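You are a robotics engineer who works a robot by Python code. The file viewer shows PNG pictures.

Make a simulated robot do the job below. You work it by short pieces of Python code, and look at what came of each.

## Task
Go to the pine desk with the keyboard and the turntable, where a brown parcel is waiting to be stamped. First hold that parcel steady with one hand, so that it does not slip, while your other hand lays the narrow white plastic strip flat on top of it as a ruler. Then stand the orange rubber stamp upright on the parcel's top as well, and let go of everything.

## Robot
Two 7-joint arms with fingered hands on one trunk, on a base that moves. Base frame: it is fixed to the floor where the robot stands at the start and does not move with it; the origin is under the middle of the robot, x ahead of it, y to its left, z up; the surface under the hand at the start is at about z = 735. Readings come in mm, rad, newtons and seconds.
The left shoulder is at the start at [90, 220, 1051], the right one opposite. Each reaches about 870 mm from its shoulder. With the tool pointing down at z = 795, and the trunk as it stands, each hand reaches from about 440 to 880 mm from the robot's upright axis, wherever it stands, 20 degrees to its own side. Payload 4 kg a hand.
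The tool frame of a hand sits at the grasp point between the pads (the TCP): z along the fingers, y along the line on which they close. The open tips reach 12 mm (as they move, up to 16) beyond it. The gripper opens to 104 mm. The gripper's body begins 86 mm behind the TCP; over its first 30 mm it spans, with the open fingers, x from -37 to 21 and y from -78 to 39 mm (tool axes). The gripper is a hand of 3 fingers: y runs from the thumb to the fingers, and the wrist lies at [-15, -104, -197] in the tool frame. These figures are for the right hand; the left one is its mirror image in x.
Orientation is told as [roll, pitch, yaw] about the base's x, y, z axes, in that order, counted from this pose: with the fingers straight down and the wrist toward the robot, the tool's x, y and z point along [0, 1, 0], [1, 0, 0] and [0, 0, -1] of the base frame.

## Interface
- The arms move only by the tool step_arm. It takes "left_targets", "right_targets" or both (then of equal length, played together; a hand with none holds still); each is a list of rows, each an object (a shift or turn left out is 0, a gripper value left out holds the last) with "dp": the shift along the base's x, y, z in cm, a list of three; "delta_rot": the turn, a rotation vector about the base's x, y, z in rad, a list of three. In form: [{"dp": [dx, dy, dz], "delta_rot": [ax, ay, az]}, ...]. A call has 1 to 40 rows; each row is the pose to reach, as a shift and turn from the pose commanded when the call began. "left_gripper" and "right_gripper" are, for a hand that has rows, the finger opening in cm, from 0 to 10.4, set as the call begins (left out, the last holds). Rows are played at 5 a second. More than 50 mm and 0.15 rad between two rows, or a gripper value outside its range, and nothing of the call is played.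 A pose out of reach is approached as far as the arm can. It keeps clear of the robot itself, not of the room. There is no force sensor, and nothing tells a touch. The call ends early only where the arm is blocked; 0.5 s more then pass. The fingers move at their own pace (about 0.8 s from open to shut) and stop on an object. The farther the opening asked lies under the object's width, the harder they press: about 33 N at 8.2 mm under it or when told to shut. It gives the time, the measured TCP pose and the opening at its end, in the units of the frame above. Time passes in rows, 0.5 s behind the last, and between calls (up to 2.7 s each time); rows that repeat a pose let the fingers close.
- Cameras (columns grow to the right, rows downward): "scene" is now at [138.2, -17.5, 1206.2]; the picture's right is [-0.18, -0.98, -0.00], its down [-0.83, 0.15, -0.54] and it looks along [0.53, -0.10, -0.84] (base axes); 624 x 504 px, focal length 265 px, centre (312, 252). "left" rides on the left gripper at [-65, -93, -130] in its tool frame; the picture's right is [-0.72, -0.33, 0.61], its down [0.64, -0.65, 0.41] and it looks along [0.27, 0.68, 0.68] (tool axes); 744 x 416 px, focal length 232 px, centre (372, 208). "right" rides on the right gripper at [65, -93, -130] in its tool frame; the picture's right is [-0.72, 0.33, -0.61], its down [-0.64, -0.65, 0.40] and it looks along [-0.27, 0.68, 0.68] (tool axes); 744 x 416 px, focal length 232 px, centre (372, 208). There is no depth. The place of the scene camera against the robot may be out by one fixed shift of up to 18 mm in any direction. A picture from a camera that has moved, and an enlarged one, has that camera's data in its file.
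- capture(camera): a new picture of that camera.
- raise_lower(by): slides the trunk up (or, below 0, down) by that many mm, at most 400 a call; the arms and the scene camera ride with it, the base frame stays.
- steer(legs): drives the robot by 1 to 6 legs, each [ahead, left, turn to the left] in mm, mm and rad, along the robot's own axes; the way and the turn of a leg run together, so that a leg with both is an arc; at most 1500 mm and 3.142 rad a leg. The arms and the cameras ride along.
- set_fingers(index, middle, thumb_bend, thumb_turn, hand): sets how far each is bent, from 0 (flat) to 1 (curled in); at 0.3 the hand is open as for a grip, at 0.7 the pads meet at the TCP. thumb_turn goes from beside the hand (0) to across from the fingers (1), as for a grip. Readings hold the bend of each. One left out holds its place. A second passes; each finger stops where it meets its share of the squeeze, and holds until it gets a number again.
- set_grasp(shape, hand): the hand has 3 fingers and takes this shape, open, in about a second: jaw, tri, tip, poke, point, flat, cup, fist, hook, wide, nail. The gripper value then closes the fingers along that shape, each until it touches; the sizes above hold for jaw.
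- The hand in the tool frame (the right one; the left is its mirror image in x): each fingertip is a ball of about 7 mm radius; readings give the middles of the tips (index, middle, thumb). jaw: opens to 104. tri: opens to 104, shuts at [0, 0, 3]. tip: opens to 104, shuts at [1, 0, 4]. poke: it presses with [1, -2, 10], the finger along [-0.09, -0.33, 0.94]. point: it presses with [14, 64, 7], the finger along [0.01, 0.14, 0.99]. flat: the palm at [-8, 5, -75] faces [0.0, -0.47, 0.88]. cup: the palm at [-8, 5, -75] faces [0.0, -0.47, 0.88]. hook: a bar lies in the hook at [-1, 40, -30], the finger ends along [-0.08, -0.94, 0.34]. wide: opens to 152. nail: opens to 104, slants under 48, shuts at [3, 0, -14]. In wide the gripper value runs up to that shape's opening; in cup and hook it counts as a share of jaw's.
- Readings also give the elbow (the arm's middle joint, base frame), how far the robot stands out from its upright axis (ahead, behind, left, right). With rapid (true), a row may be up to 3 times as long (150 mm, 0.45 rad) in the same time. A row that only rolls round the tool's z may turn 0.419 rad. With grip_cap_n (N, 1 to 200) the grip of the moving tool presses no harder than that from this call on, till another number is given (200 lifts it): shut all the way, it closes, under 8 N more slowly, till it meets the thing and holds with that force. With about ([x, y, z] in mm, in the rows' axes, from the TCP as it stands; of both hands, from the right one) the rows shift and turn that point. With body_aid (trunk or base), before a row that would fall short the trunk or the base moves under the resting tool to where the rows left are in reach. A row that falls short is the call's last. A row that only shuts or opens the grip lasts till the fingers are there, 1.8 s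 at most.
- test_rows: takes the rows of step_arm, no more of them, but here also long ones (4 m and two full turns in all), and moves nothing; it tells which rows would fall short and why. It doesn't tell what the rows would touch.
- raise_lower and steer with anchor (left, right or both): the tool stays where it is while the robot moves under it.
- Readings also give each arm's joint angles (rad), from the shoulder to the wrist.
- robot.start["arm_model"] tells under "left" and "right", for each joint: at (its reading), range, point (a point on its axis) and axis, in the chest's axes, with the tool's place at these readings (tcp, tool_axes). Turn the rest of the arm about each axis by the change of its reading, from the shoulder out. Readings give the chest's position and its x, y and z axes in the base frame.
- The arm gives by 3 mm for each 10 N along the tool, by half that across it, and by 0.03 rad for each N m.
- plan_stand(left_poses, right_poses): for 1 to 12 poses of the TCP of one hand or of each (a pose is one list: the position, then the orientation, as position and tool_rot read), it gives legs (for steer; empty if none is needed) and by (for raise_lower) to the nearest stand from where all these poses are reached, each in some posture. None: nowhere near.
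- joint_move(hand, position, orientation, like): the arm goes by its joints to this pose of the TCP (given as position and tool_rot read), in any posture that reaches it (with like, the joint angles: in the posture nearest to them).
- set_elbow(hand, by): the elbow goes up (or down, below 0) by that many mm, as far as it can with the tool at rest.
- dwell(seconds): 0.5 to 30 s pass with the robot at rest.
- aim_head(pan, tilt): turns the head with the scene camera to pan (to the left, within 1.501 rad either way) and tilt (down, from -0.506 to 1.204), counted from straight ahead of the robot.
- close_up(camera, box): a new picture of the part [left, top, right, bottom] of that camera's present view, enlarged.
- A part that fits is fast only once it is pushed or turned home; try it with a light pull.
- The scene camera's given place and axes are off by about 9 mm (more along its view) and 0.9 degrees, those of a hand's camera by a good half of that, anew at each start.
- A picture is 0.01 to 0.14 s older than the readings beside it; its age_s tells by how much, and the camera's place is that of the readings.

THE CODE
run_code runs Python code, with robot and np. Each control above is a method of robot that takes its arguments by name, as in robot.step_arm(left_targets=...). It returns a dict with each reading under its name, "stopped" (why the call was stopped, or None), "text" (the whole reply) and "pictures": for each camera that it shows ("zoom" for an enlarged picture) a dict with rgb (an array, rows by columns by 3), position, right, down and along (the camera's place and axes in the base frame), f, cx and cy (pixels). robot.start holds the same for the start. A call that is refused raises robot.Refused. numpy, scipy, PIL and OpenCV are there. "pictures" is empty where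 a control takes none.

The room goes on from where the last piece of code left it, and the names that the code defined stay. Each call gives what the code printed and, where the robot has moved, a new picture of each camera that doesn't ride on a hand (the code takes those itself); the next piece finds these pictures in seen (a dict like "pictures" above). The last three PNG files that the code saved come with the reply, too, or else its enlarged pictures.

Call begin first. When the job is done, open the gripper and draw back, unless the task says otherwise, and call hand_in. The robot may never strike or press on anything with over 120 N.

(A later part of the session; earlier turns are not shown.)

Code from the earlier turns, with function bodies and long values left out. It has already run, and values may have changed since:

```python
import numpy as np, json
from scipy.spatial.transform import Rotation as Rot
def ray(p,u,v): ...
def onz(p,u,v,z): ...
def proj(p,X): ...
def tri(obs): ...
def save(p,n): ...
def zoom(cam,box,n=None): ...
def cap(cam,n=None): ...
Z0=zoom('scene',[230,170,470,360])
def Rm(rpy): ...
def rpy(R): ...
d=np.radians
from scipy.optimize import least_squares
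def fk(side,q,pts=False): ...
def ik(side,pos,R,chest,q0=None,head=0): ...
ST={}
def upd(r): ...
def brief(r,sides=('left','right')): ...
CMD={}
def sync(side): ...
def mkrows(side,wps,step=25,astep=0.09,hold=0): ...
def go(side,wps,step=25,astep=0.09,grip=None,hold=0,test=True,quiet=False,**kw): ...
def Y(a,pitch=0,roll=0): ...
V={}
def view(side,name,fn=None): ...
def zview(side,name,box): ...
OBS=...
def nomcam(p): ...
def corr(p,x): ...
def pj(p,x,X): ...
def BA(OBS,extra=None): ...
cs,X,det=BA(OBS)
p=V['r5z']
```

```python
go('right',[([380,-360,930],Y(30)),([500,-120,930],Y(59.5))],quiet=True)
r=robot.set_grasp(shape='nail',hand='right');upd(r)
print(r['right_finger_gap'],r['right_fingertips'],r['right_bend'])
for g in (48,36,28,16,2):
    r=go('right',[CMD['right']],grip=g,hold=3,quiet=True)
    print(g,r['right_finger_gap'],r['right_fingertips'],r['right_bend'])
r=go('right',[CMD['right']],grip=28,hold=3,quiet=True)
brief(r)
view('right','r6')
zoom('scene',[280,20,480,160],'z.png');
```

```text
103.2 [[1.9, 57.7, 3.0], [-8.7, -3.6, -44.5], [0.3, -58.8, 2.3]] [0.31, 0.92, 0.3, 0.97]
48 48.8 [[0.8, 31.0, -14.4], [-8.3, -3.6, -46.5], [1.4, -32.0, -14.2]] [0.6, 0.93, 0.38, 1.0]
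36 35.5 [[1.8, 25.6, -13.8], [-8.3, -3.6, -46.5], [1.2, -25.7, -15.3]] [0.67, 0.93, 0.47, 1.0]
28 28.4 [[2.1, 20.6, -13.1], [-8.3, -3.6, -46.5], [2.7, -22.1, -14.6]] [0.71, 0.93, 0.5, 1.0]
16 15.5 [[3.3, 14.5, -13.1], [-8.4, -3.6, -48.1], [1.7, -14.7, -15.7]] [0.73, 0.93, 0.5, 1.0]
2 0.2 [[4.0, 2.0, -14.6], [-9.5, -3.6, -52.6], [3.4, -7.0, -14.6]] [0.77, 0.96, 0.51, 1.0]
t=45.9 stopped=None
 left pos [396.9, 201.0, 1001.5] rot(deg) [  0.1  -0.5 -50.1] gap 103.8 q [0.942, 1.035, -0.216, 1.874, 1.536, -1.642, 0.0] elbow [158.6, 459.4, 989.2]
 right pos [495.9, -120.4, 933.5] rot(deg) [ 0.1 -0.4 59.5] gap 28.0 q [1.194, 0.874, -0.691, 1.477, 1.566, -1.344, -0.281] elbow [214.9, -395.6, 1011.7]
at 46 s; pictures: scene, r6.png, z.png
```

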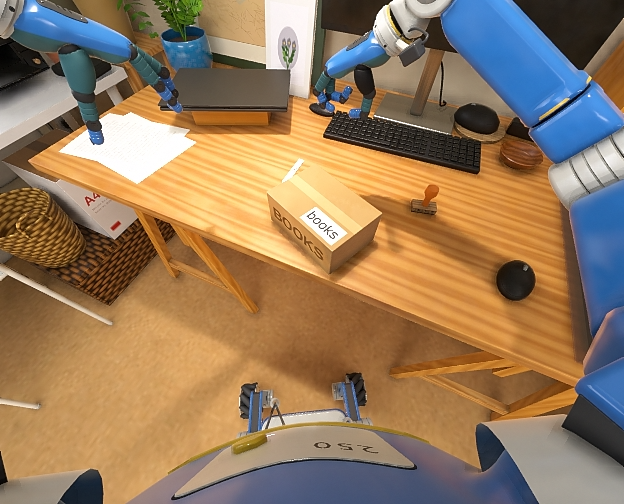

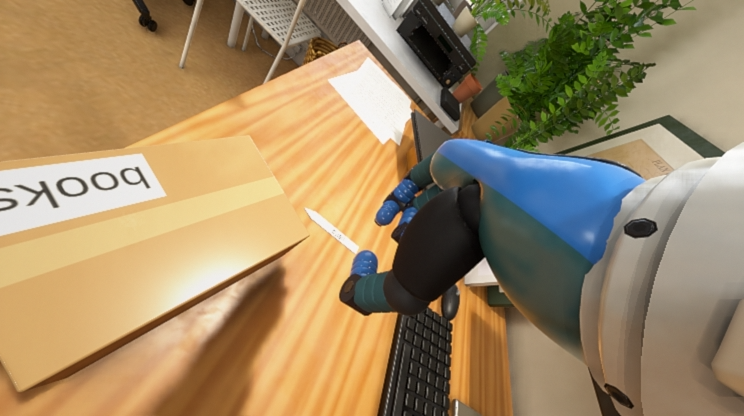

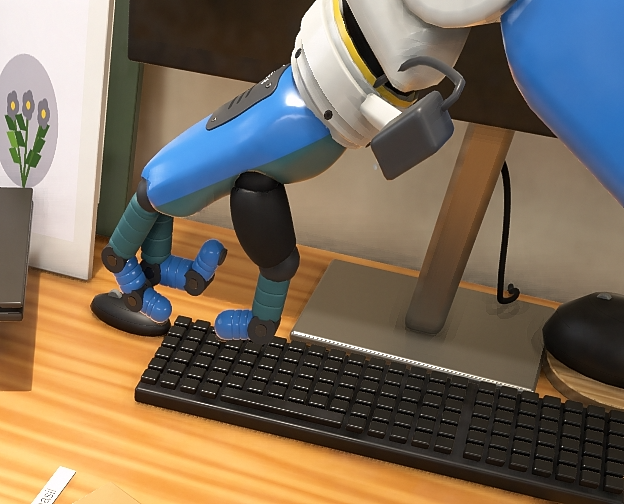

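```python
PC=(X['A']+X['B']+X['C']+X['D'])/4
uu=(X['A']+X['B']-X['C']-X['D'])[:2];vv=(X['A']+X['D']-X['B']-X['C'])[:2]
print(PC,np.linalg.norm(uu)/2,np.linalg.norm(vv)/2,np.degrees(np.arctan2(uu[1],uu[0])),np.degrees(np.arctan2(vv[1],vv[0])))
PA=35.65
U=np.array([np.cos(d(PA)),np.sin(d(PA)),0]);W=np.array([-U[1],U[0],0])
def P(u,v,z): return np.array([PC[0],PC[1],z])+u*U+v*W
ch=np.array(ST['chest position'])
for side,p,yaw in [('left',P(68,0,790),PA-90),('left',P(68,0,900),PA-90),('right',[592,-25,728],59.5),('right',P(-20,10,815),125.6),('right',P(-20,10,900),125.6),('right',P(-20,10,815),100),('right',P(-40,-30,875),125.6),('right',P(-40,-30,875),90),('right',[423,-330,790],73),('right',[423,-330,790],30)]:
    q,e,mg,=ik(side,p,Y(yaw),ch,ST[side+'_joint angles'])
    pts=fk(side,q,True)[2]+ch
    print(side,np.round(p),round(yaw),'err',round(e,1),'q',q,'marg',round(mg.min(),2),mg.argmin(),'elbow',np.round(pts[3]),'wrist',np.round(pts[5]))
r=robot.set_grasp(shape='wide',hand='left');upd(r)
print(r['left_finger_gap'],r['left_fingertips'],r['left_bend'])
zoom('scene',[0,0,220,178],'z.png');
```

```text
[382.53 -74.57 820.9 ] 198.47158855092366 137.84417021430664 35.7416635815127 125.68239310382971
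left [438. -35. 790.] -54 err 0.0 q [ 1.23  0.69 -1.16  1.67  1.22 -0.96  0.28] marg 0.84 3 elbow [240. 344. 986.] wrist [389.  59. 987.]
left [438. -35. 900.] -54 err 0.0 q [ 1.45  0.77 -1.15  1.68  1.45 -1.05  0.29] marg 0.83 3 elbow [ 246.  345. 1064.] wrist [ 389.   59. 1097.]
right [592 -25 728] 60 err 0.0 q [ 1.19  0.34 -0.81  0.68  1.43 -1.02 -0.7 ] marg 0.65 3 elbow [ 254. -240.  948.] wrist [ 552. -123.  925.]
right [360. -78. 815.] 126 err 0.0 q [ 1.2   0.88 -1.08  1.59  2.06 -1.42 -1.31] marg 0.59 5 elbow [ 216. -391. 1005.] wrist [ 433. -154. 1012.]
right [360. -78. 900.] 126 err 0.0 q [ 1.34  0.92 -1.05  1.59  2.18 -1.5  -1.24] marg 0.5 5 elbow [ 220. -390. 1051.] wrist [ 433. -154. 1097.]
right [360. -78. 815.] 100 err 0.0 q [ 1.05  0.96 -0.94  1.78  1.86 -1.22 -0.84] marg 0.73 3 elbow [ 188. -424.  984.] wrist [ 393. -178. 1012.]
right [ 368. -122.  875.] 126 err 0.0 q [ 1.28  1.   -1.07  1.58  2.19 -1.52 -1.35] marg 0.49 5 elbow [ 204. -414. 1045.] wrist [ 440. -198. 1072.]
right [ 368. -122.  875.] 90 err 0.0 q [ 1.07  1.11 -0.84  1.84  1.92 -1.24 -0.7 ] marg 0.68 3 elbow [ 164. -456. 1016.] wrist [ 382. -227. 1072.]
right [ 423 -330  790] 73 err 0.0 q [ 0.68  1.22 -0.57  1.48  1.89 -1.29 -1.04] marg 0.71 5 elbow [  92. -498.  971.] wrist [ 407. -434.  987.]
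right [ 423 -330  790] 30 err 0.0 q [ 0.54  1.39 -0.57  1.82  1.46 -0.91 -0.03] marg 0.69 3 elbow [  45. -523.  997.] wrist [ 340. -395.  987.]
150.8 [[-6.5, 82.0, -13.8], [10.3, 82.1, -12.2], [-0.7, -82.4, -13.6]] [0.14, 0.16, 0.0, 1.0]
at 47 s; pictures: scene, z.png
```

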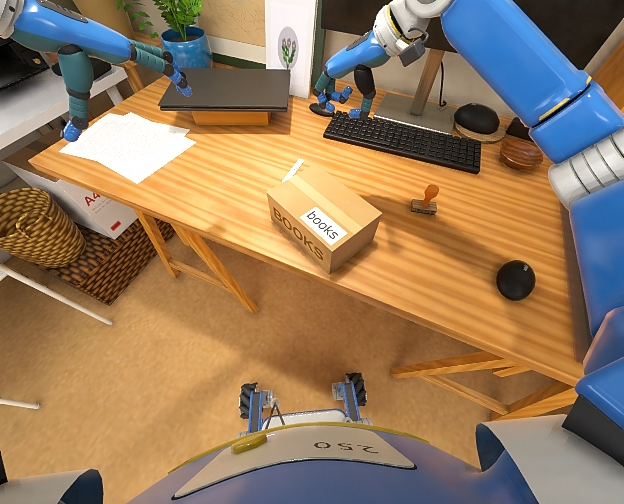

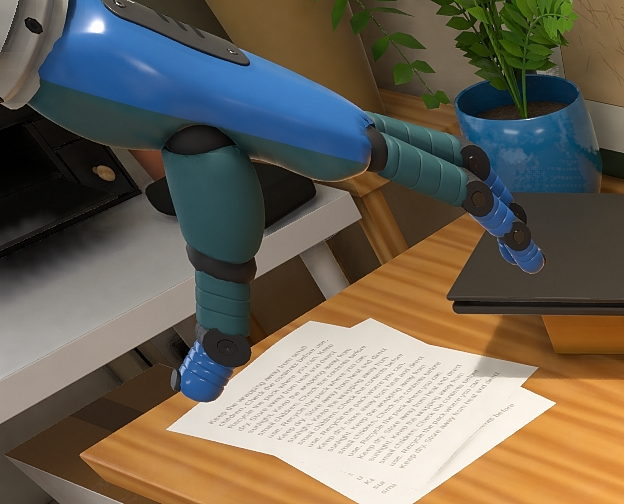

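```python
sync('right');sync('left')
def cor(p):
    o,C=corr(p,cs[p['side']]);q=dict(p);q.update(position=o,right=C[:,0],down=C[:,1],along=C[:,2]);return q
def tips(side):
    return np.array(ST[side+'_position'])+np.array(ST[side+'_fingertips'])@Rm(ST[side+'_tool_rot']).T
go('right',[([590,-24,880],Y(59.5)),([590,-24,790],Y(59.5))],hold=1)
p=view('right','r7')
print(tips('right'))
print([proj(cor(p),X[n]) for n in('T','E1','E2')])
zview('right','r7z',[250,170,430,330])
zoom('scene',[250,90,400,210],'z.png');
```

```text
test: every row is in reach
right fingertips at the last pose, as now bent (base frame): [[600.0, -4.0, 803.0], [597.0, -31.0, 836.0], [578.0, -41.0, 804.0]]
t=50.1 stopped=None
 right pos [591.6, -23.6, 789.3] rot(deg) [-0.3  0.1 59.5] gap 28.0 q [1.25, 0.412, -0.831, 0.817, 1.435, -1.096, -0.579] elbow [256.4, -260.3, 972.2]
[[600.61  -4.39 803.55]
 [597.24 -31.68 836.75]
 [578.71 -42.21 803.84]]
[array([260.62, 212.25]), array([370.23, 285.35]), array([364.08, 300.36])]
at 50 s; pictures: scene, r7.png, r7z.png, z.png
```

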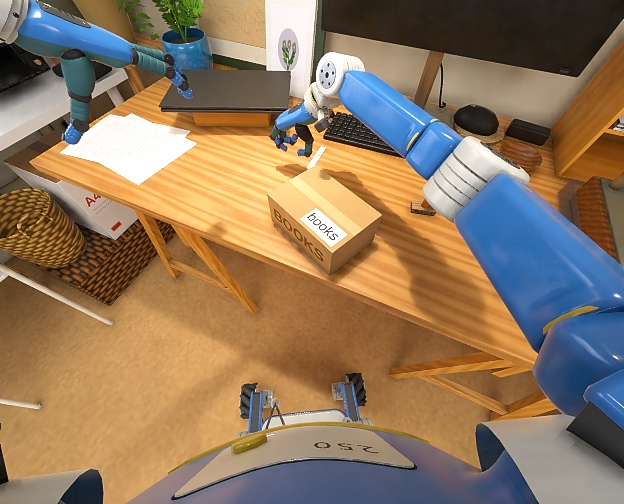

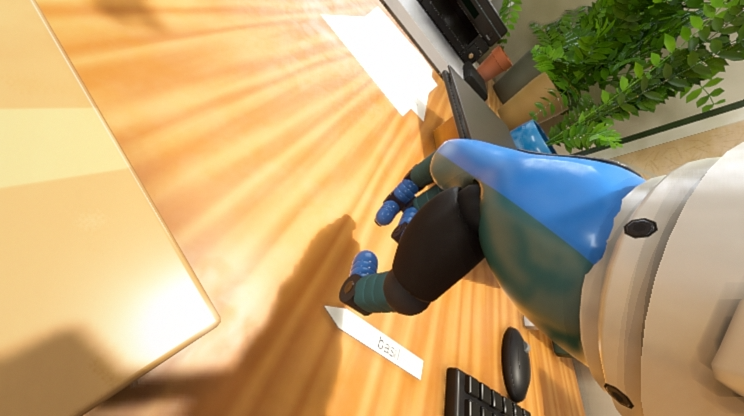

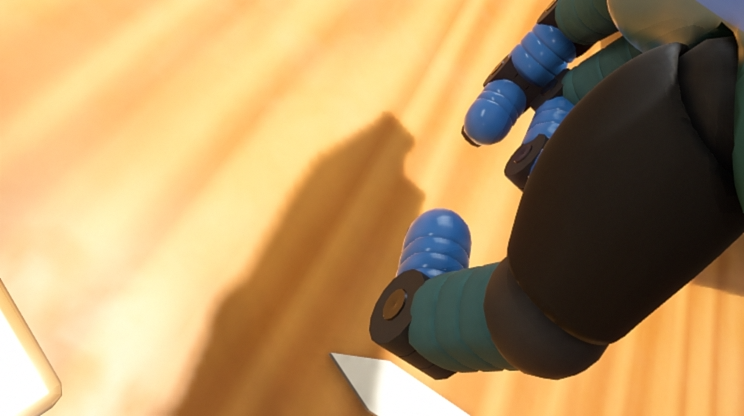

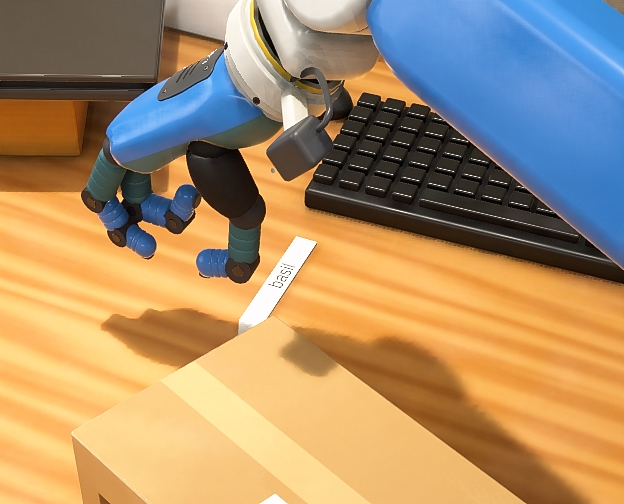

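```python
p=cor(V['r7'])
for n,uv in dict(T=(324,306),E1=(423.5,360),E2=(421,379)).items(): print(n,onz(p,*uv,735),X[n])
print('B',onz(p,221,321,821),X['B'])
upd(robot.dwell(seconds=2))
p=view('right','r8')
zview('right','r8z',[290,285,470,395]);
```

```text
T [587.43 -59.87 735.  ] [530.43  11.43 733.  ]
E1 [ 696.11 -110.37  735.  ] [637.09 -42.02 734.15]
E2 [ 688.71 -124.37  735.  ] [628.46 -55.61 734.35]
B [504.93 -72.48 821.  ] [503.2  -72.77 819.93]
at 52 s; pictures: scene, r8.png, r8z.png
```

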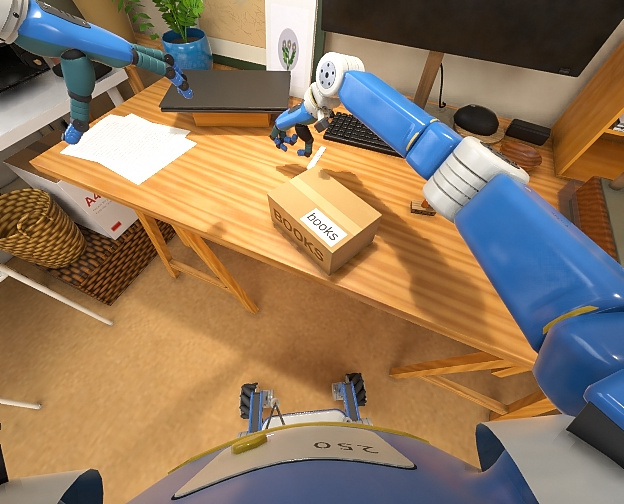

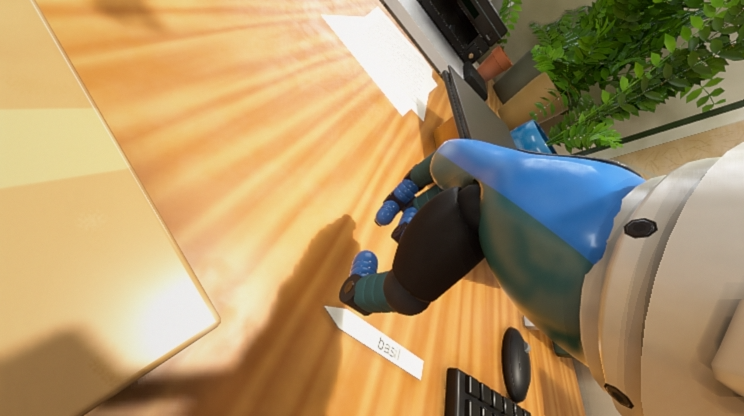

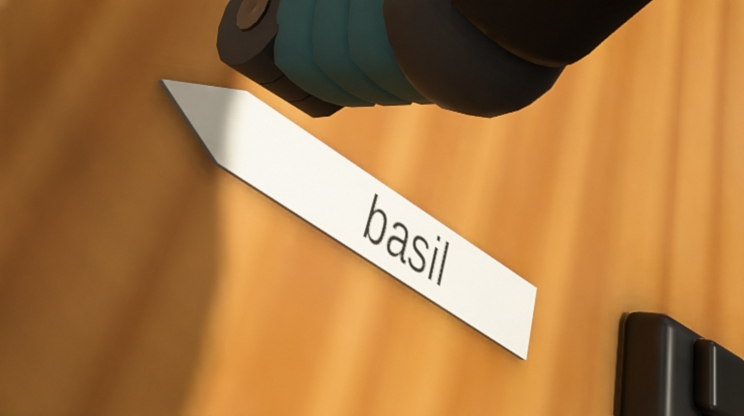

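```python
p=cor(V['r8z'])
sp={n:onz(p,*uv,736) for n,uv in dict(T=(161,80),S1=(247,91),S2=(218,163),E1=(537,288),E2=(526,359)).items()}
print(sp)
ax=(sp['E1']+sp['E2']-sp['S1']-sp['S2']);ax/=np.linalg.norm(ax);print(np.degrees(np.arctan2(ax[1],ax[0])),np.linalg.norm(sp['E1']-sp['E2']),np.linalg.norm(sp['S1']-sp['S2']))
Em=(sp['E1']+sp['E2'])/2;print('len',np.linalg.norm(Em-sp['T']))
G=Em-ax*56;print(G)
for dx,dz in((0,0),(50,0),(70,0),(70,-50)):
  for side,pp,yaw in [('right',[G[0],G[1],727],61),('left',P(68,0,800),PA-90),('right',P(-20,10,815),125.6),('right',[423,-330,790],73)]:
    q,e,mg,=ik(side,pp,Y(yaw),ch+[dx,0,dz],ST[side+'_joint angles'])
    print(dx,dz,side,np.round(pp),round(yaw),'err',round(e,1),'q',q,'marg',round(mg.min(),2),mg.argmin())
rows,_=mkrows('right',[([G[0],G[1],790],Y(61)),([G[0],G[1],727],Y(61))]);print(robot.test_rows(right_targets=rows)['text'])
```

```text
{'T': array([586.93, -59.92, 736.  ]), 'S1': array([608.38, -62.53, 736.  ]), 'S2': array([600.62, -76.44, 736.  ]), 'E1': array([ 694.59, -110.89,  736.  ]), 'E2': array([ 686.75, -124.47,  736.  ])}
-29.220731422588294 15.67847940289439 15.927912781180462
len 118.7340288235632
[641.8  -90.35 736.  ]
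0 0 right [642. -90. 727.] 61 err 20.2 q [ 1.39  0.29 -1.51  0.19  2.37 -0.98 -1.16] marg 0.15 3
0 0 left [438. -35. 800.] -54 err 0.0 q [ 1.25  0.7  -1.16  1.68  1.24 -0.97  0.29] marg 0.84 3
0 0 right [360. -78. 815.] 126 err 0.0 q [ 1.2   0.88 -1.08  1.59  2.06 -1.42 -1.31] marg 0.59 5
0 0 right [ 423 -330  790] 73 err 0.0 q [ 0.68  1.22 -0.57  1.48  1.89 -1.29 -1.04] marg 0.71 5
50 0 right [642. -90. 727.] 61 err 0.0 q [ 1.13  0.44 -0.74  0.73  1.45 -1.09 -0.82] marg 0.7 3
50 0 left [438. -35. 800.] -54 err 0.0 q [ 1.25  0.77 -1.2   1.88  1.16 -0.98  0.47] marg 0.64 3
50 0 right [360. -78. 815.] 126 err 0.0 q [ 1.14  0.96 -1.06  1.81  2.04 -1.35 -1.2 ] marg 0.65 5
50 0 right [ 423 -330  790] 73 err 0.0 q [ 0.48  1.31 -0.42  1.68  1.9  -1.25 -0.99] marg 0.75 5
70 0 right [642. -90. 727.] 61 err 0.0 q [ 1.07  0.52 -0.79  0.92  1.46 -1.07 -0.7 ] marg 0.89 3
70 0 left [438. -35. 800.] -54 err 0.0 q [ 1.25  0.79 -1.22  1.95  1.12 -0.99  0.54] marg 0.56 3
70 0 right [360. -78. 815.] 126 err 0.0 q [ 1.12  0.99 -1.05  1.89  2.03 -1.33 -1.16] marg 0.62 3
70 0 right [ 423 -330  790] 73 err 0.0 q [ 0.39  1.33 -0.35  1.75  1.9  -1.24 -0.97] marg 0.76 3
70 -50 right [642. -90. 727.] 61 err 0.0 q [ 1.14  0.59 -0.83  0.99  1.51 -1.12 -0.63] marg 0.89 5
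70 -50 left [438. -35. 800.] -54 err 0.0 q [ 1.37  0.84 -1.21  1.97  1.25 -1.    0.54] marg 0.55 3
70 -50 right [360. -78. 815.] 126 err 0.0 q [ 1.2   1.02 -1.01  1.9   2.11 -1.38 -1.11] marg 0.61 3
70 -50 right [ 423 -330  790] 73 err 0.0 q [ 0.46  1.4  -0.33  1.77  1.97 -1.29 -0.92] marg 0.71 5
right hand would fall short: row 3, 4, 5, 6, 7 (row 3: the arm is stretched; short by 7.0 mm and 0.0 rad; no clear posture reaches the last pose from here; it does with the base 100.0 mm ahead and 0.0 to the left; it does with the tool turned by [-0.262, -0.454, 0.0] rad about the base axes; with body_aid the robot looks for a place from which the rows are in reach)
right fingertips at the last pose, as now bent (base frame): [[651.0, -70.0, 740.0], [649.0, -97.0, 773.0], [630.0, -108.0, 741.0]]
at 52 s; pictures: scene
```

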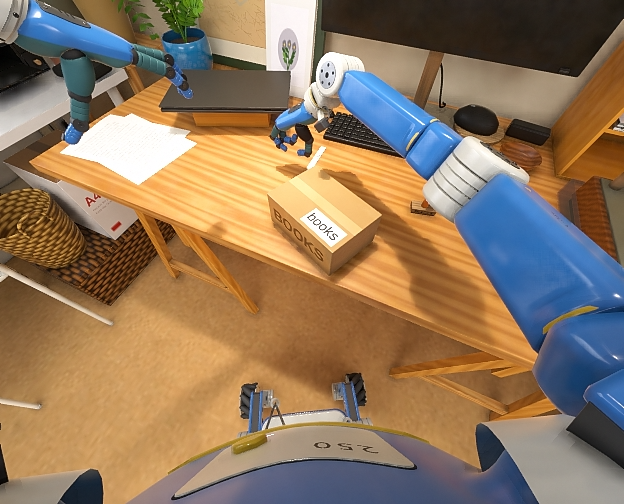

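```python
go('right',[([575,-60,850],Y(60.8))],quiet=True)
r=robot.steer(legs=[[70,0,0]]);brief(r);print(r['robot x, y, heading'],r['chest position'])
upd(robot.dwell(seconds=1));sync('left');sync('right')
go('right',[([G[0]+2,G[1],850],Y(60.8)),([G[0]+2,G[1],785],Y(60.8))],hold=1)
p=view('right','r9')
print({n:proj(cor(p),sp[n]) for n in sp})
zview('right','r9z',[240,190,420,310])
```

```text
t=55.1 stopped=None
 left pos [466.9, 200.3, 1003.0] rot(deg) [  0.2  -0.4 -50.1] gap 151.8 q [0.934, 1.035, -0.218, 1.878, 1.532, -1.639, 0.0] elbow [230.9, 458.7, 989.8]
 right pos [646.8, -60.6, 852.6] rot(deg) [-0.5  0.3 60.6] gap 28.0 q [1.257, 0.553, -0.78, 1.004, 1.459, -1.218, -0.515] elbow [326.7, -302.4, 994.2]
[-70.2, -2.2, -0.007] [-68.0, 0.6, 1036.5]
test: every row is in reach
right fingertips at the last pose, as now bent (base frame): [[652.0, -70.0, 799.0], [649.0, -98.0, 832.0], [631.0, -108.0, 800.0]]
t=57.8 stopped=None
 right pos [643.4, -91.4, 785.7] rot(deg) [-0.2 -0.1 60.6] gap 28.0 q [1.127, 0.572, -0.763, 1.016, 1.445, -1.15, -0.606] elbow [310.3, -321.8, 957.2]
{'T': array([269.1 , 214.29]), 'S1': array([295.11, 222.87]), 'S2': array([284.07, 236.81]), 'E1': array([378.48, 287.66]), 'E2': array([373.07, 302.81])}
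at 58 s; pictures: scene, r9.png, r9z.png
```

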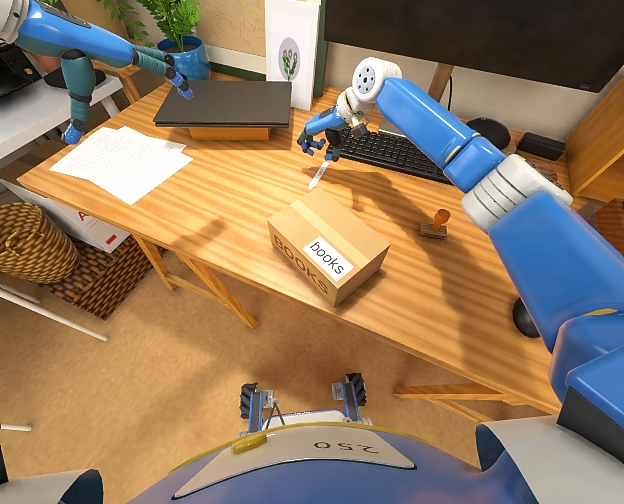

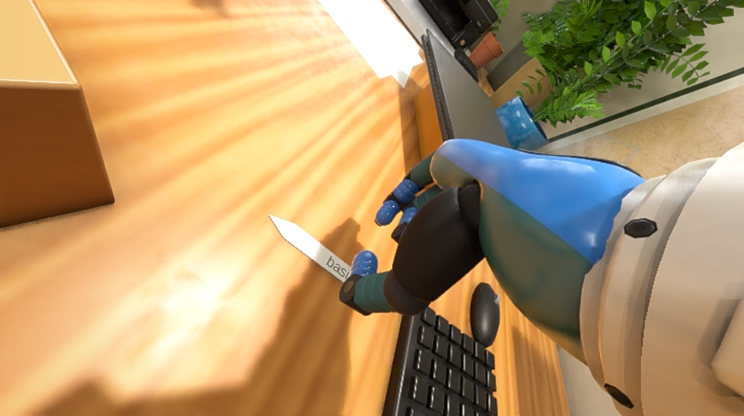

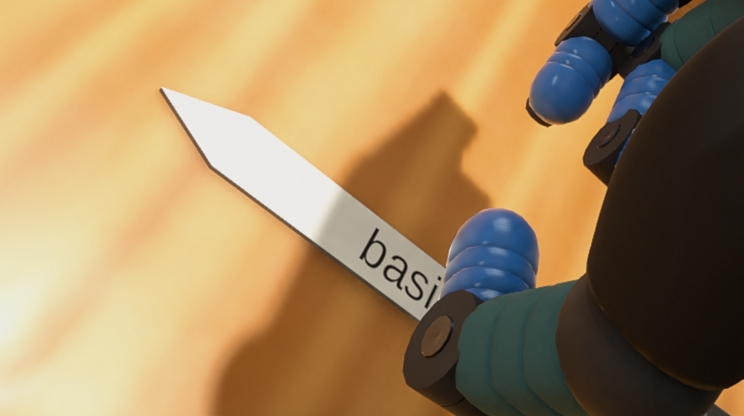

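```python
p=cor(V['r9z']);p8=cor(V['r8z'])
o9=dict(T=(161,88),S1=(250,116),S2=(211,167));o8=dict(T=(161,80),S1=(247,91),S2=(218,163))
for n in o9: print(n,onz(p,*o9[n],736),sp[n],tri([(p,*o9[n]),(p8,*o8[n])]))
print(tips('right'),ST['right_fingertips'])
Rg=Y(60.8);mid=(np.array(ST['right_fingertips'][0])+np.array(ST['right_fingertips'][2]))/2
tg=G-Rg@np.array([mid[0],mid[1],0]);print('tcp target',tg)
off=CMD['right'][0]-np.array(ST['right_position']);print('off',off)
go('right',[([tg[0]+off[0],tg[1]+off[1],740],Rg)],step=12,hold=1)
print(tips('right'))
p=view('right','r10')
print({n:proj(cor(p),sp[n]) for n in sp})
zview('right','r10z',[300,170,450,290])
zoom('scene',[280,120,380,200],'z.png');
```

```text
T [587.09 -60.85 736.  ] [586.93 -59.92 736.  ] (array([587.67, -59.86, 734.27]), [0.19015518424985267, 0.19015518424984904])
S1 [608.18 -63.11 736.  ] [608.38 -62.53 736.  ] (array([608.64, -62.59, 735.25]), [0.21934155863775825, 0.21934155863768376])
S2 [600.35 -77.62 736.  ] [600.62 -76.44 736.  ] (array([601.25, -76.65, 734.28]), [0.41497660751819265, 0.41497660751817056])
[[ 652.06  -72.09  800.04]
 [ 649.18  -99.59  833.12]
 [ 630.85 -110.3   800.15]] [[1.9, 21.1, -14.3], [-9.2, -4.2, -47.4], [1.6, -22.6, -14.5]]
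tcp target [643.69 -90.55 736.  ]
off [ 0.4   1.05 -0.7 ]
test: every row is in reach
right fingertips at the last pose, as now bent (base frame): [[652.0, -70.0, 754.0], [650.0, -97.0, 787.0], [631.0, -107.0, 755.0]]
t=59.1 stopped=None
 right pos [642.9, -88.6, 740.5] rot(deg) [-0.1 -0.1 60.5] gap 28.0 q [1.075, 0.531, -0.77, 0.965, 1.428, -1.091, -0.661] elbow [303.9, -312.9, 938.4]
[[ 651.6   -69.31  754.84]
 [ 648.71  -96.82  787.91]
 [ 630.34 -107.49  754.95]]
{'T': array([292.04, 189.17]), 'S1': array([321.38, 200.99]), 'S2': array([310.03, 216.19]), 'E1': array([414.54, 279.03]), 'E2': array([410.39, 296.26])}
at 59 s; pictures: scene, r10.png, r10z.png, z.png
```

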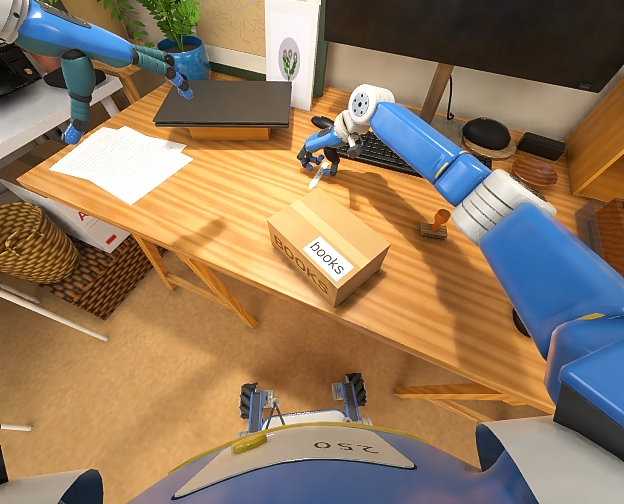

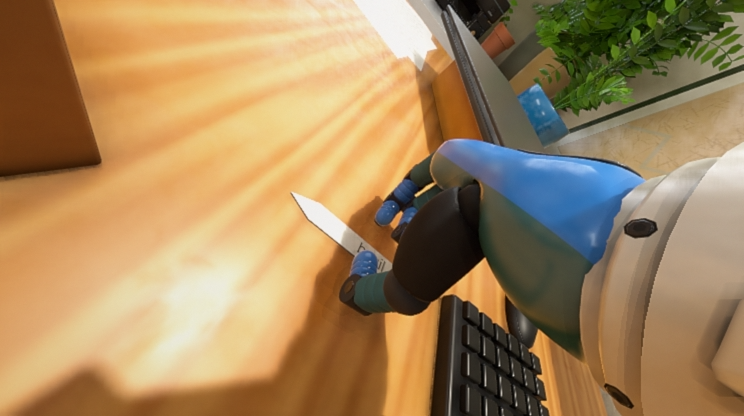

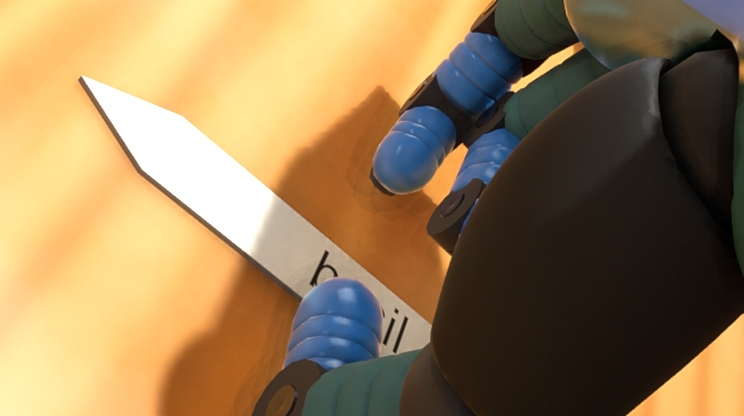

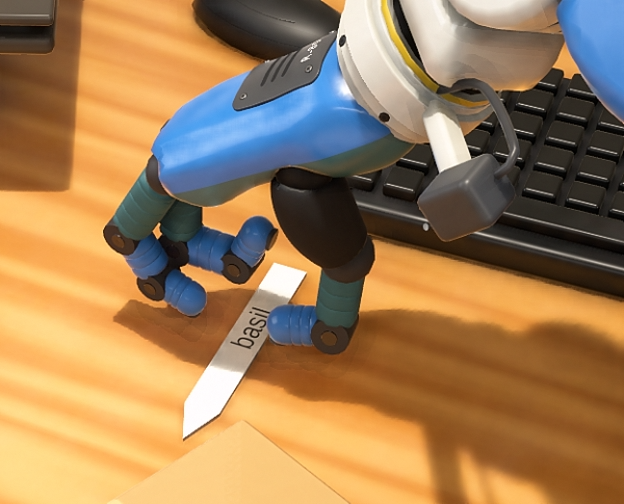

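```python
p10=cor(V['r10z']);o10=dict(T=(82,76),S1=(183,115),S2=(140,169))
for n in o10: print(n,onz(p10,*o10[n],735),tri([(p10,*o10[n]),(cor(V['r9z']),*o9[n]),(p8,*o8[n])]))
q={n:onz(p10,*o10[n],735) for n in o10};m=(q['S1']+q['S2'])/2
ny=np.array([-ax[1],ax[0],0]);t=tips('right');lat=((t[0]+t[2])/2-m)@ny;print('lateral off',lat)
base=CMD['right'][0]-ny*lat
for z in (735,732,730,728,726.5):
    r=go('right',[([base[0],base[1],z],Rg)],hold=1,quiet=True,test=False)
    print(z,r['right_position'],np.degrees(r['right_tool_rot']),r['right_finger_gap'],r['right_fingertips'],tips('right')[[0,2],2])
    if r['right_position'][2]-z>1.8: break
zview('right','r11z',[300,170,450,290])
zoom('scene',[290,135,360,195],'z.png');
```

```text
T [587.03 -61.52 735.  ] (array([587.95, -59.75, 733.12]), [0.5223544550147644, 0.34129640476723105, 0.45770688171245777])
S1 [608.26 -63.88 735.  ] (array([609.2 , -62.45, 733.79]), [0.5990336076688777, 0.4471326037303266, 0.5176975757016572])
S2 [599.82 -78.11 735.  ] (array([601.31, -76.66, 733.29]), [0.7988909235096754, 0.15130960780438465, 0.8423346129418453])
lateral off 2.8303276330621765
735 [641.0, -90.6, 735.6] [-0.17 -0.11 60.5 ] 28.0 [[1.9, 21.1, -14.3], [-9.2, -4.2, -47.4], [1.6, -22.6, -14.5]] [749.94 750.05]
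732 [642.9, -91.4, 732.3] [-0.17 -0.11 60.5 ] 28.0 [[1.9, 21.1, -14.3], [-9.2, -4.2, -47.4], [1.6, -22.6, -14.5]] [746.64 746.75]
730 [641.4, -91.2, 730.1] [-0.17 -0.11 60.5 ] 28.0 [[1.9, 21.1, -14.3], [-9.2, -4.2, -47.4], [1.6, -22.6, -14.5]] [744.44 744.55]
728 [642.2, -91.6, 729.2] [-0.17 -0.11 60.5 ] 28.1 [[1.9, 21.1, -14.3], [-9.2, -4.2, -47.4], [1.6, -22.6, -14.5]] [743.54 743.65]
726.5 [642.2, -91.7, 728.8] [-0.23 -0.17 60.5 ] 28.7 [[1.9, 21.1, -14.3], [-9.2, -4.2, -47.4], [1.6, -22.6, -14.5]] [743.16 743.23]
at 62 s; pictures: scene, r11z.png, z.png
```

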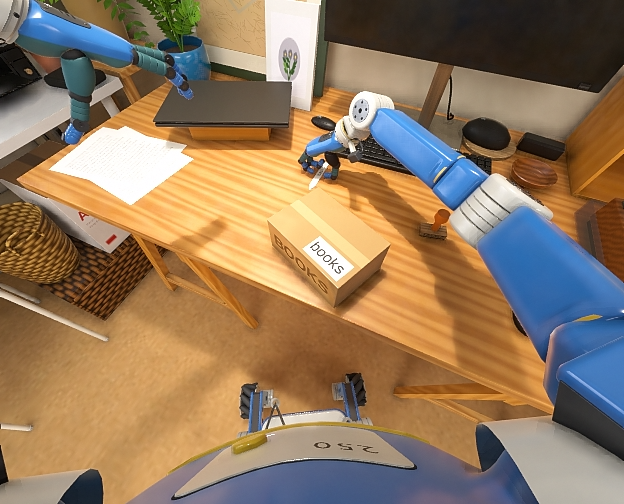

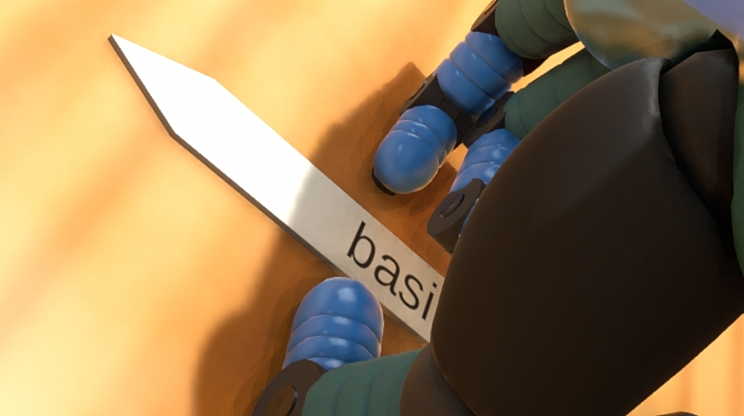

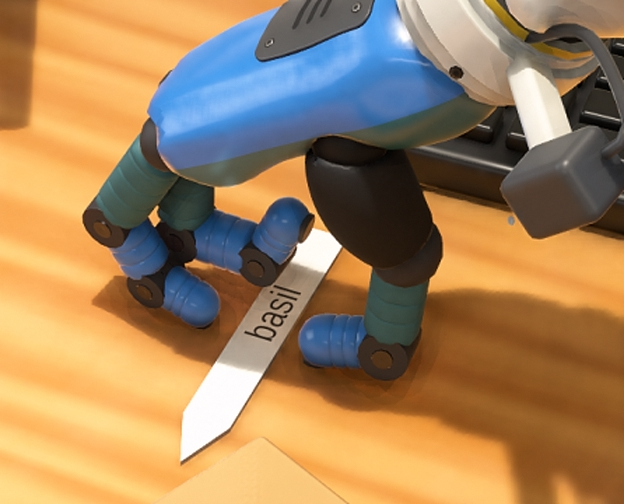

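```python
r=go('right',[CMD['right']],grip=0,hold=6,test=False,grip_cap_n=5)
print(r['right_fingertips'],r['right_bend'])
zview('right','r12z',[300,170,450,290])
zoom('scene',[290,135,360,195],'z.png');
```

```text
t=63.9 stopped=None
 right pos [641.8, -91.8, 728.8] rot(deg) [-0.2 -0.1 60.5] gap 11.2 q [1.059, 0.52, -0.768, 0.946, 1.426, -1.077, -0.684] elbow [302.0, -311.8, 931.4]
[[3.0, 11.9, -13.2], [-9.0, -3.3, -54.5], [1.9, -14.3, -15.1]] [0.74, 0.98, 0.5, 1.0]
at 64 s; pictures: scene, r12z.png, z.png
```

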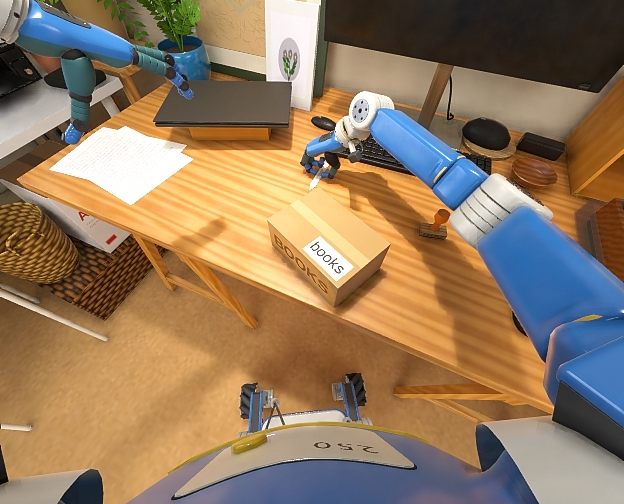

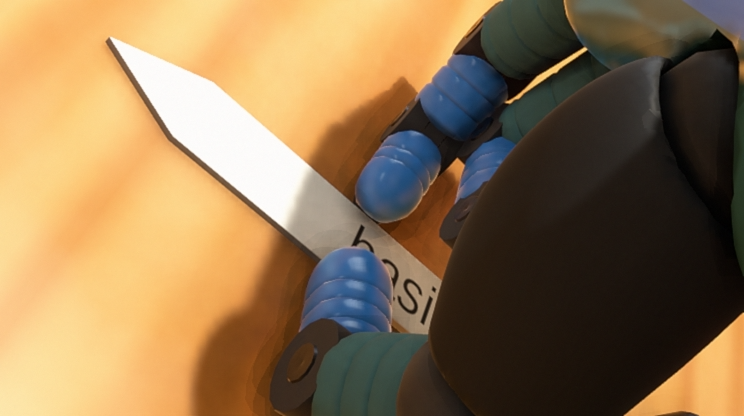

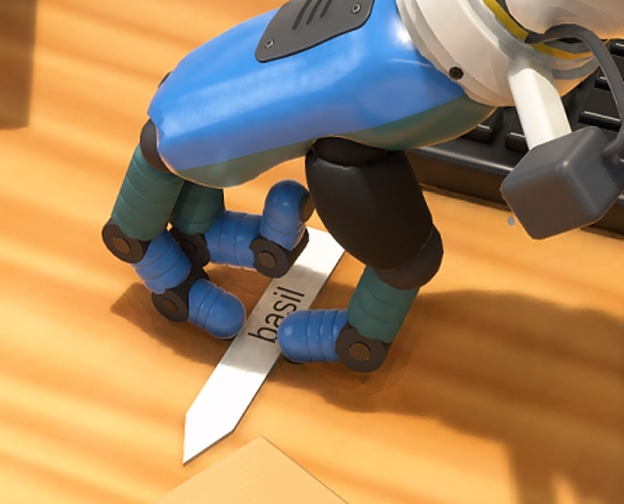

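```python
c=CMD['right'][0]
r=go('right',[([c[0],c[1],734],Rg),([c[0],c[1],750],Rg)],step=5,hold=2,test=False)
print(r['right_fingertips'],r['right_bend'])
zview('right','r13z',[300,170,450,290])
zoom('scene',[290,130,360,190],'z.png');
```

```text
t=65.6 stopped=None
 right pos [642.7, -90.3, 751.3] rot(deg) [-0.2 -0.1 60.5] gap 11.0 q [1.093, 0.552, -0.792, 0.981, 1.452, -1.093, -0.646] elbow [305.1, -315.7, 940.3]
[[3.0, 11.9, -13.2], [-8.9, -2.0, -56.6], [1.9, -14.3, -15.1]] [0.74, 1.0, 0.5, 1.0]
at 66 s; pictures: scene, r13z.png, z.png
```

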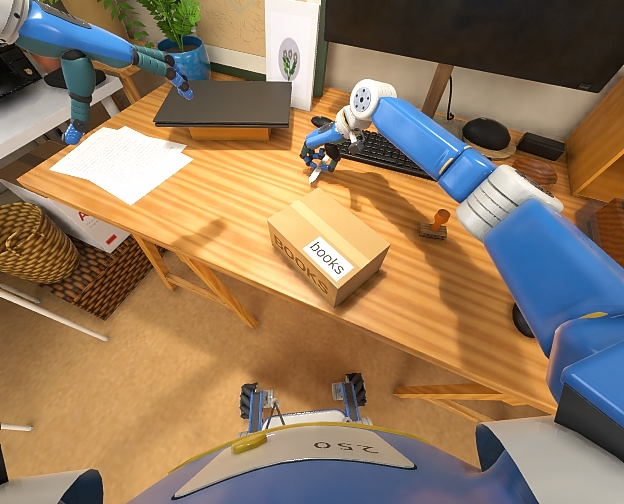

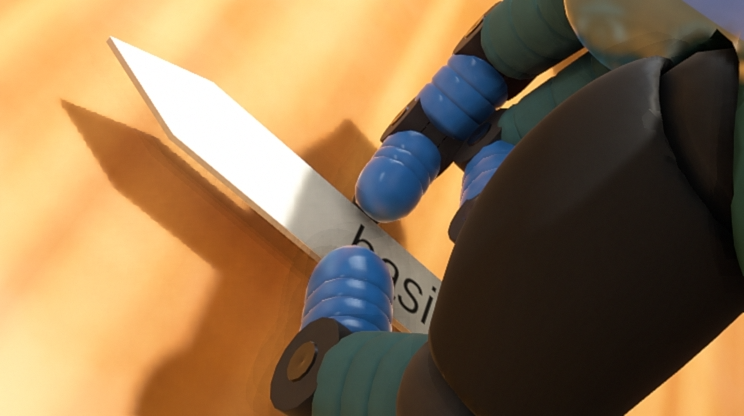

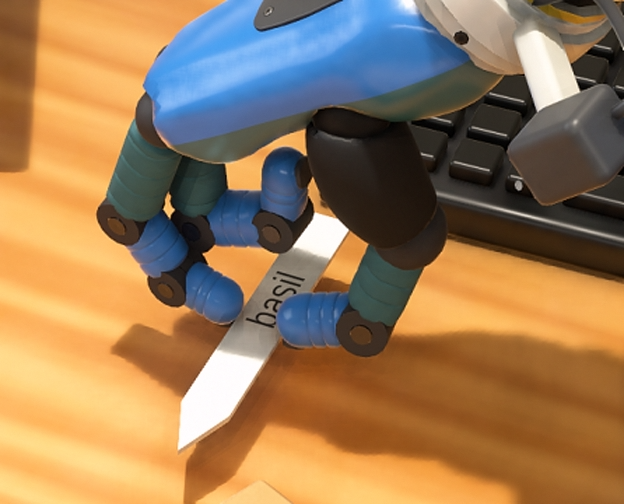

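```python
r=go('right',[([c[0],c[1],862],Rg)],step=8,test=False)
r=go('right',[([470,-240,865],Y(95))],step=12,astep=0.05,hold=1)
zview('right','r14z',[300,170,450,290])
sync('left')
RL=Y(PA-90)
go('left',[(P(70,0,900),RL)],step=20,hold=1)
p=view('left','l2')
print({n:proj(cor(p),X[n]) for n in('A','B','C','D','La','Lb')})
```

```text
t=68.9 stopped=None
 right pos [642.3, -91.1, 863.0] rot(deg) [-0.2 -0.1 60.5] gap 10.1 q [1.225, 0.62, -0.733, 1.056, 1.475, -1.258, -0.536] elbow [314.9, -325.0, 992.1]
test: every row is in reach
right fingertips at the last pose, as now bent (base frame): [[466.0, -229.0, 879.0], [479.0, -241.0, 922.0], [469.0, -254.0, 879.0]]
t=73.7 stopped=None
 right pos [468.8, -238.9, 866.2] rot(deg) [ 0.  -0.1 94.8] gap 10.1 q [0.846, 1.065, -0.501, 1.587, 1.887, -1.585, -1.038] elbow [211.3, -467.4, 971.8]
test: every row is in reach
left fingertips at the last pose, as now bent (base frame): [[483.0, -104.0, 914.0], [497.0, -95.0, 913.0], [391.0, 34.0, 916.0]]
t=77.0 stopped=None
 left pos [438.4, -35.0, 900.7] rot(deg) [ -0.1   0.1 -54.3] gap 151.8 q [1.073, 0.59, -0.674, 1.962, 1.11, -1.497, 0.37] elbow [305.0, 326.7, 945.1]
{'A': array([432.56, 371.97]), 'B': array([374.95, 241.57]), 'C': array([521.75, 118.82]), 'D': array([708.02, 212.87]), 'La': array([540.44, 295.77]), 'Lb': array([496.15, 247.72])}
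at 77 s; pictures: scene, r14z.png, l2.png
```

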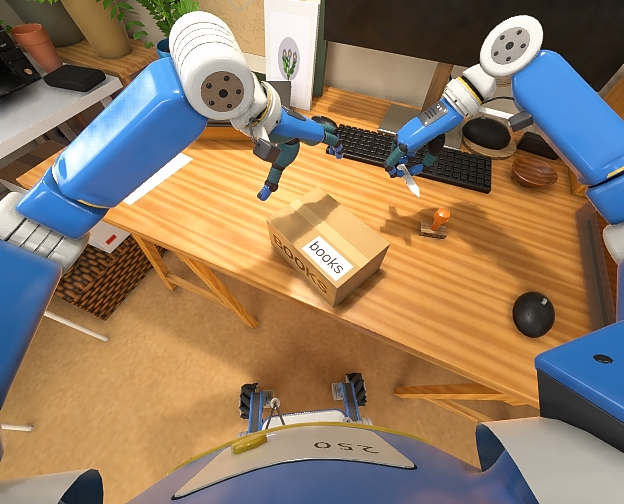

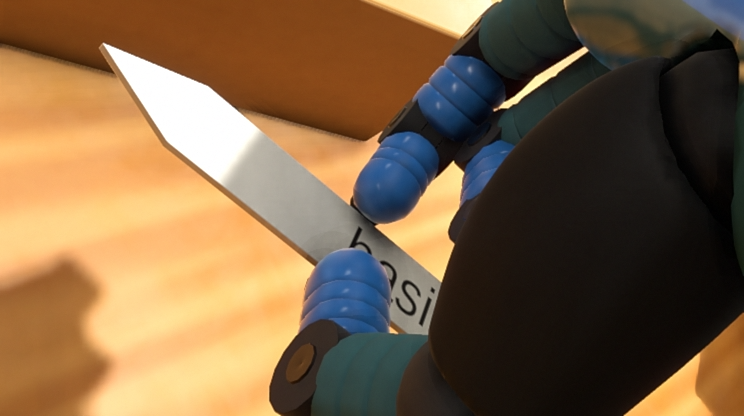

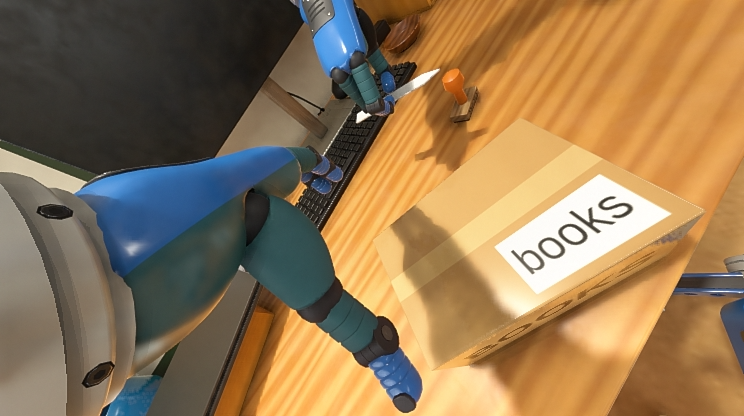

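```python
OBS['l2']=dict(A=(435,369),B=(374,241),C=(521,119),D=(705,211),La=(538,294),Lb=(495,247),Lc=(600,174),Ld=(671,213))
cs,X2,det=BA(OBS)
print(cs);print({n:X2[n] for n in 'ABCD'});print({k:e for k,e in det.items() if np.linalg.norm(e)>1.5})
PC=(X2['A']+X2['B']+X2['C']+X2['D'])/4;print(PC)
def uv(p): return np.array([(np.array(p)-PC)@U,(np.array(p)-PC)@W,p[2]])
go('left',[(P(70,0,822)+CMD['left'][0]-np.array(ST['left_position']),RL)],step=15,hold=1)
print([uv(t) for t in tips('left')])
p=view('left','l3')
zoom('scene',[240,140,380,250],'z.png')
zview('right','r15z',[60,0,400,200]);
```

```text
{'right': array([ 0.2 ,  7.97, -0.79,  5.03, -0.07, -2.44]), 'left': array([ 5.01,  2.27, -2.84, -0.59,  6.59, -0.73]), 'scene': array([  0.3 , -15.66,  -7.98,  -0.42,   6.16, -11.79])}
{'A': array([422.57,  39.61, 819.65]), 'B': array([503.21, -72.62, 819.37]), 'C': array([ 342.19, -188.08,  820.29]), 'D': array([261.4 , -76.8 , 820.75])}
{('r1', 'A'): array([-1.  ,  1.68]), ('r1', 'Lc'): array([ 2.85, -0.51]), ('r4', 'C'): array([-2.26,  0.65]), ('l1', 'C'): array([-1.79, -0.1 ]), ('l2', 'A'): array([-2.04,  0.52])}
[382.34 -74.47 820.02]
test: every row is in reach
left fingertips at the last pose, as now bent (base frame): [[483.0, -103.0, 836.0], [498.0, -94.0, 835.0], [392.0, 36.0, 837.0]]
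t=78.6 stopped=None
 left pos [440.4, -32.1, 821.3] rot(deg) [ -0.1   0.1 -54.3] gap 151.8 q [0.929, 0.593, -0.763, 1.967, 0.983, -1.374, 0.326] elbow [278.5, 339.9, 902.1]
[array([ 65.52, -81.44, 834.94]), array([ 83.22, -82.91, 833.72]), array([ 71.76,  84.36, 835.77])]
at 79 s; pictures: scene, l3.png, z.png, r15z.png
```

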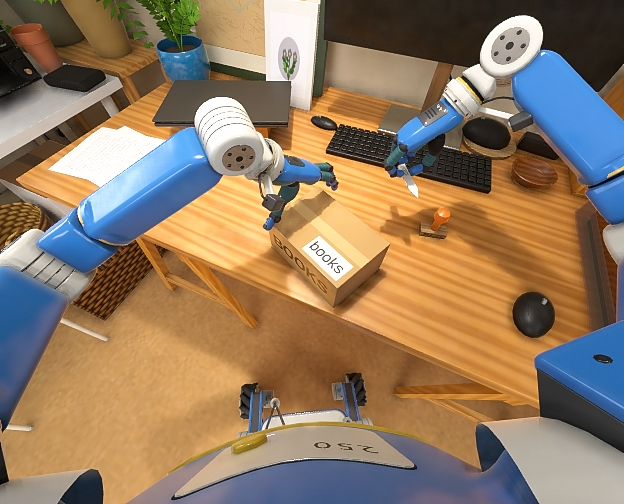

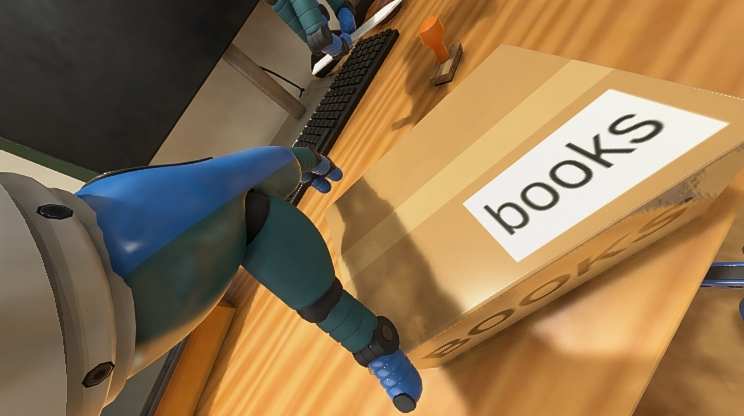

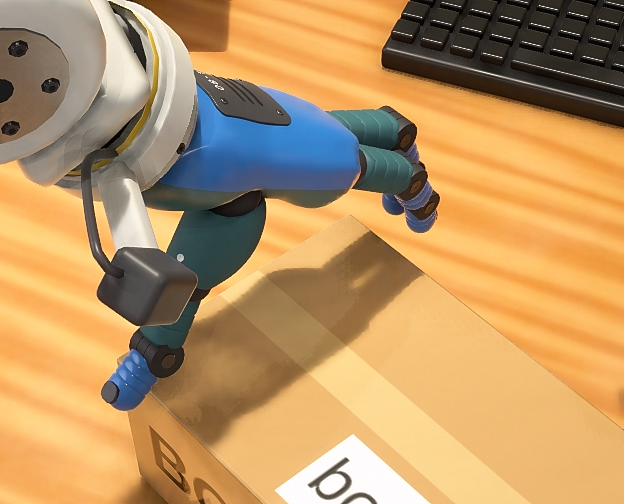

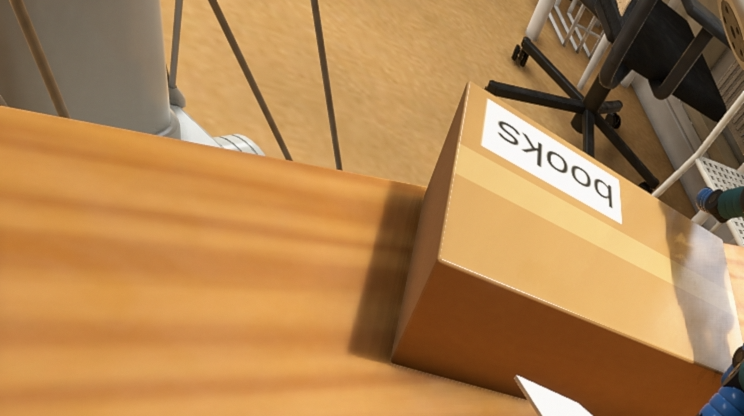

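```python
cl=CMD['left'][0]-U*3
for z in (810,804,800):
    r=go('left',[([cl[0],cl[1],z],RL)],step=6,hold=1,quiet=True,test=False)
    print(z,r['left_position'],np.degrees(r['left_tool_rot']),r['left_finger_gap'],[uv(t) for t in tips('left')])
    if r['left_position'][2]-z>1.8: break
p=view('left','l4')
zoom('scene',[250,160,360,250],'z.png');
```

```text
810 [436.1, -35.0, 812.0] [ -0.06   0.11 -54.26] 151.8 [array([ 60.33, -81.3 , 825.64]), array([ 78.03, -82.76, 824.42]), array([ 66.57,  84.51, 826.47])]
at 80 s; pictures: scene, l4.png, z.png
```

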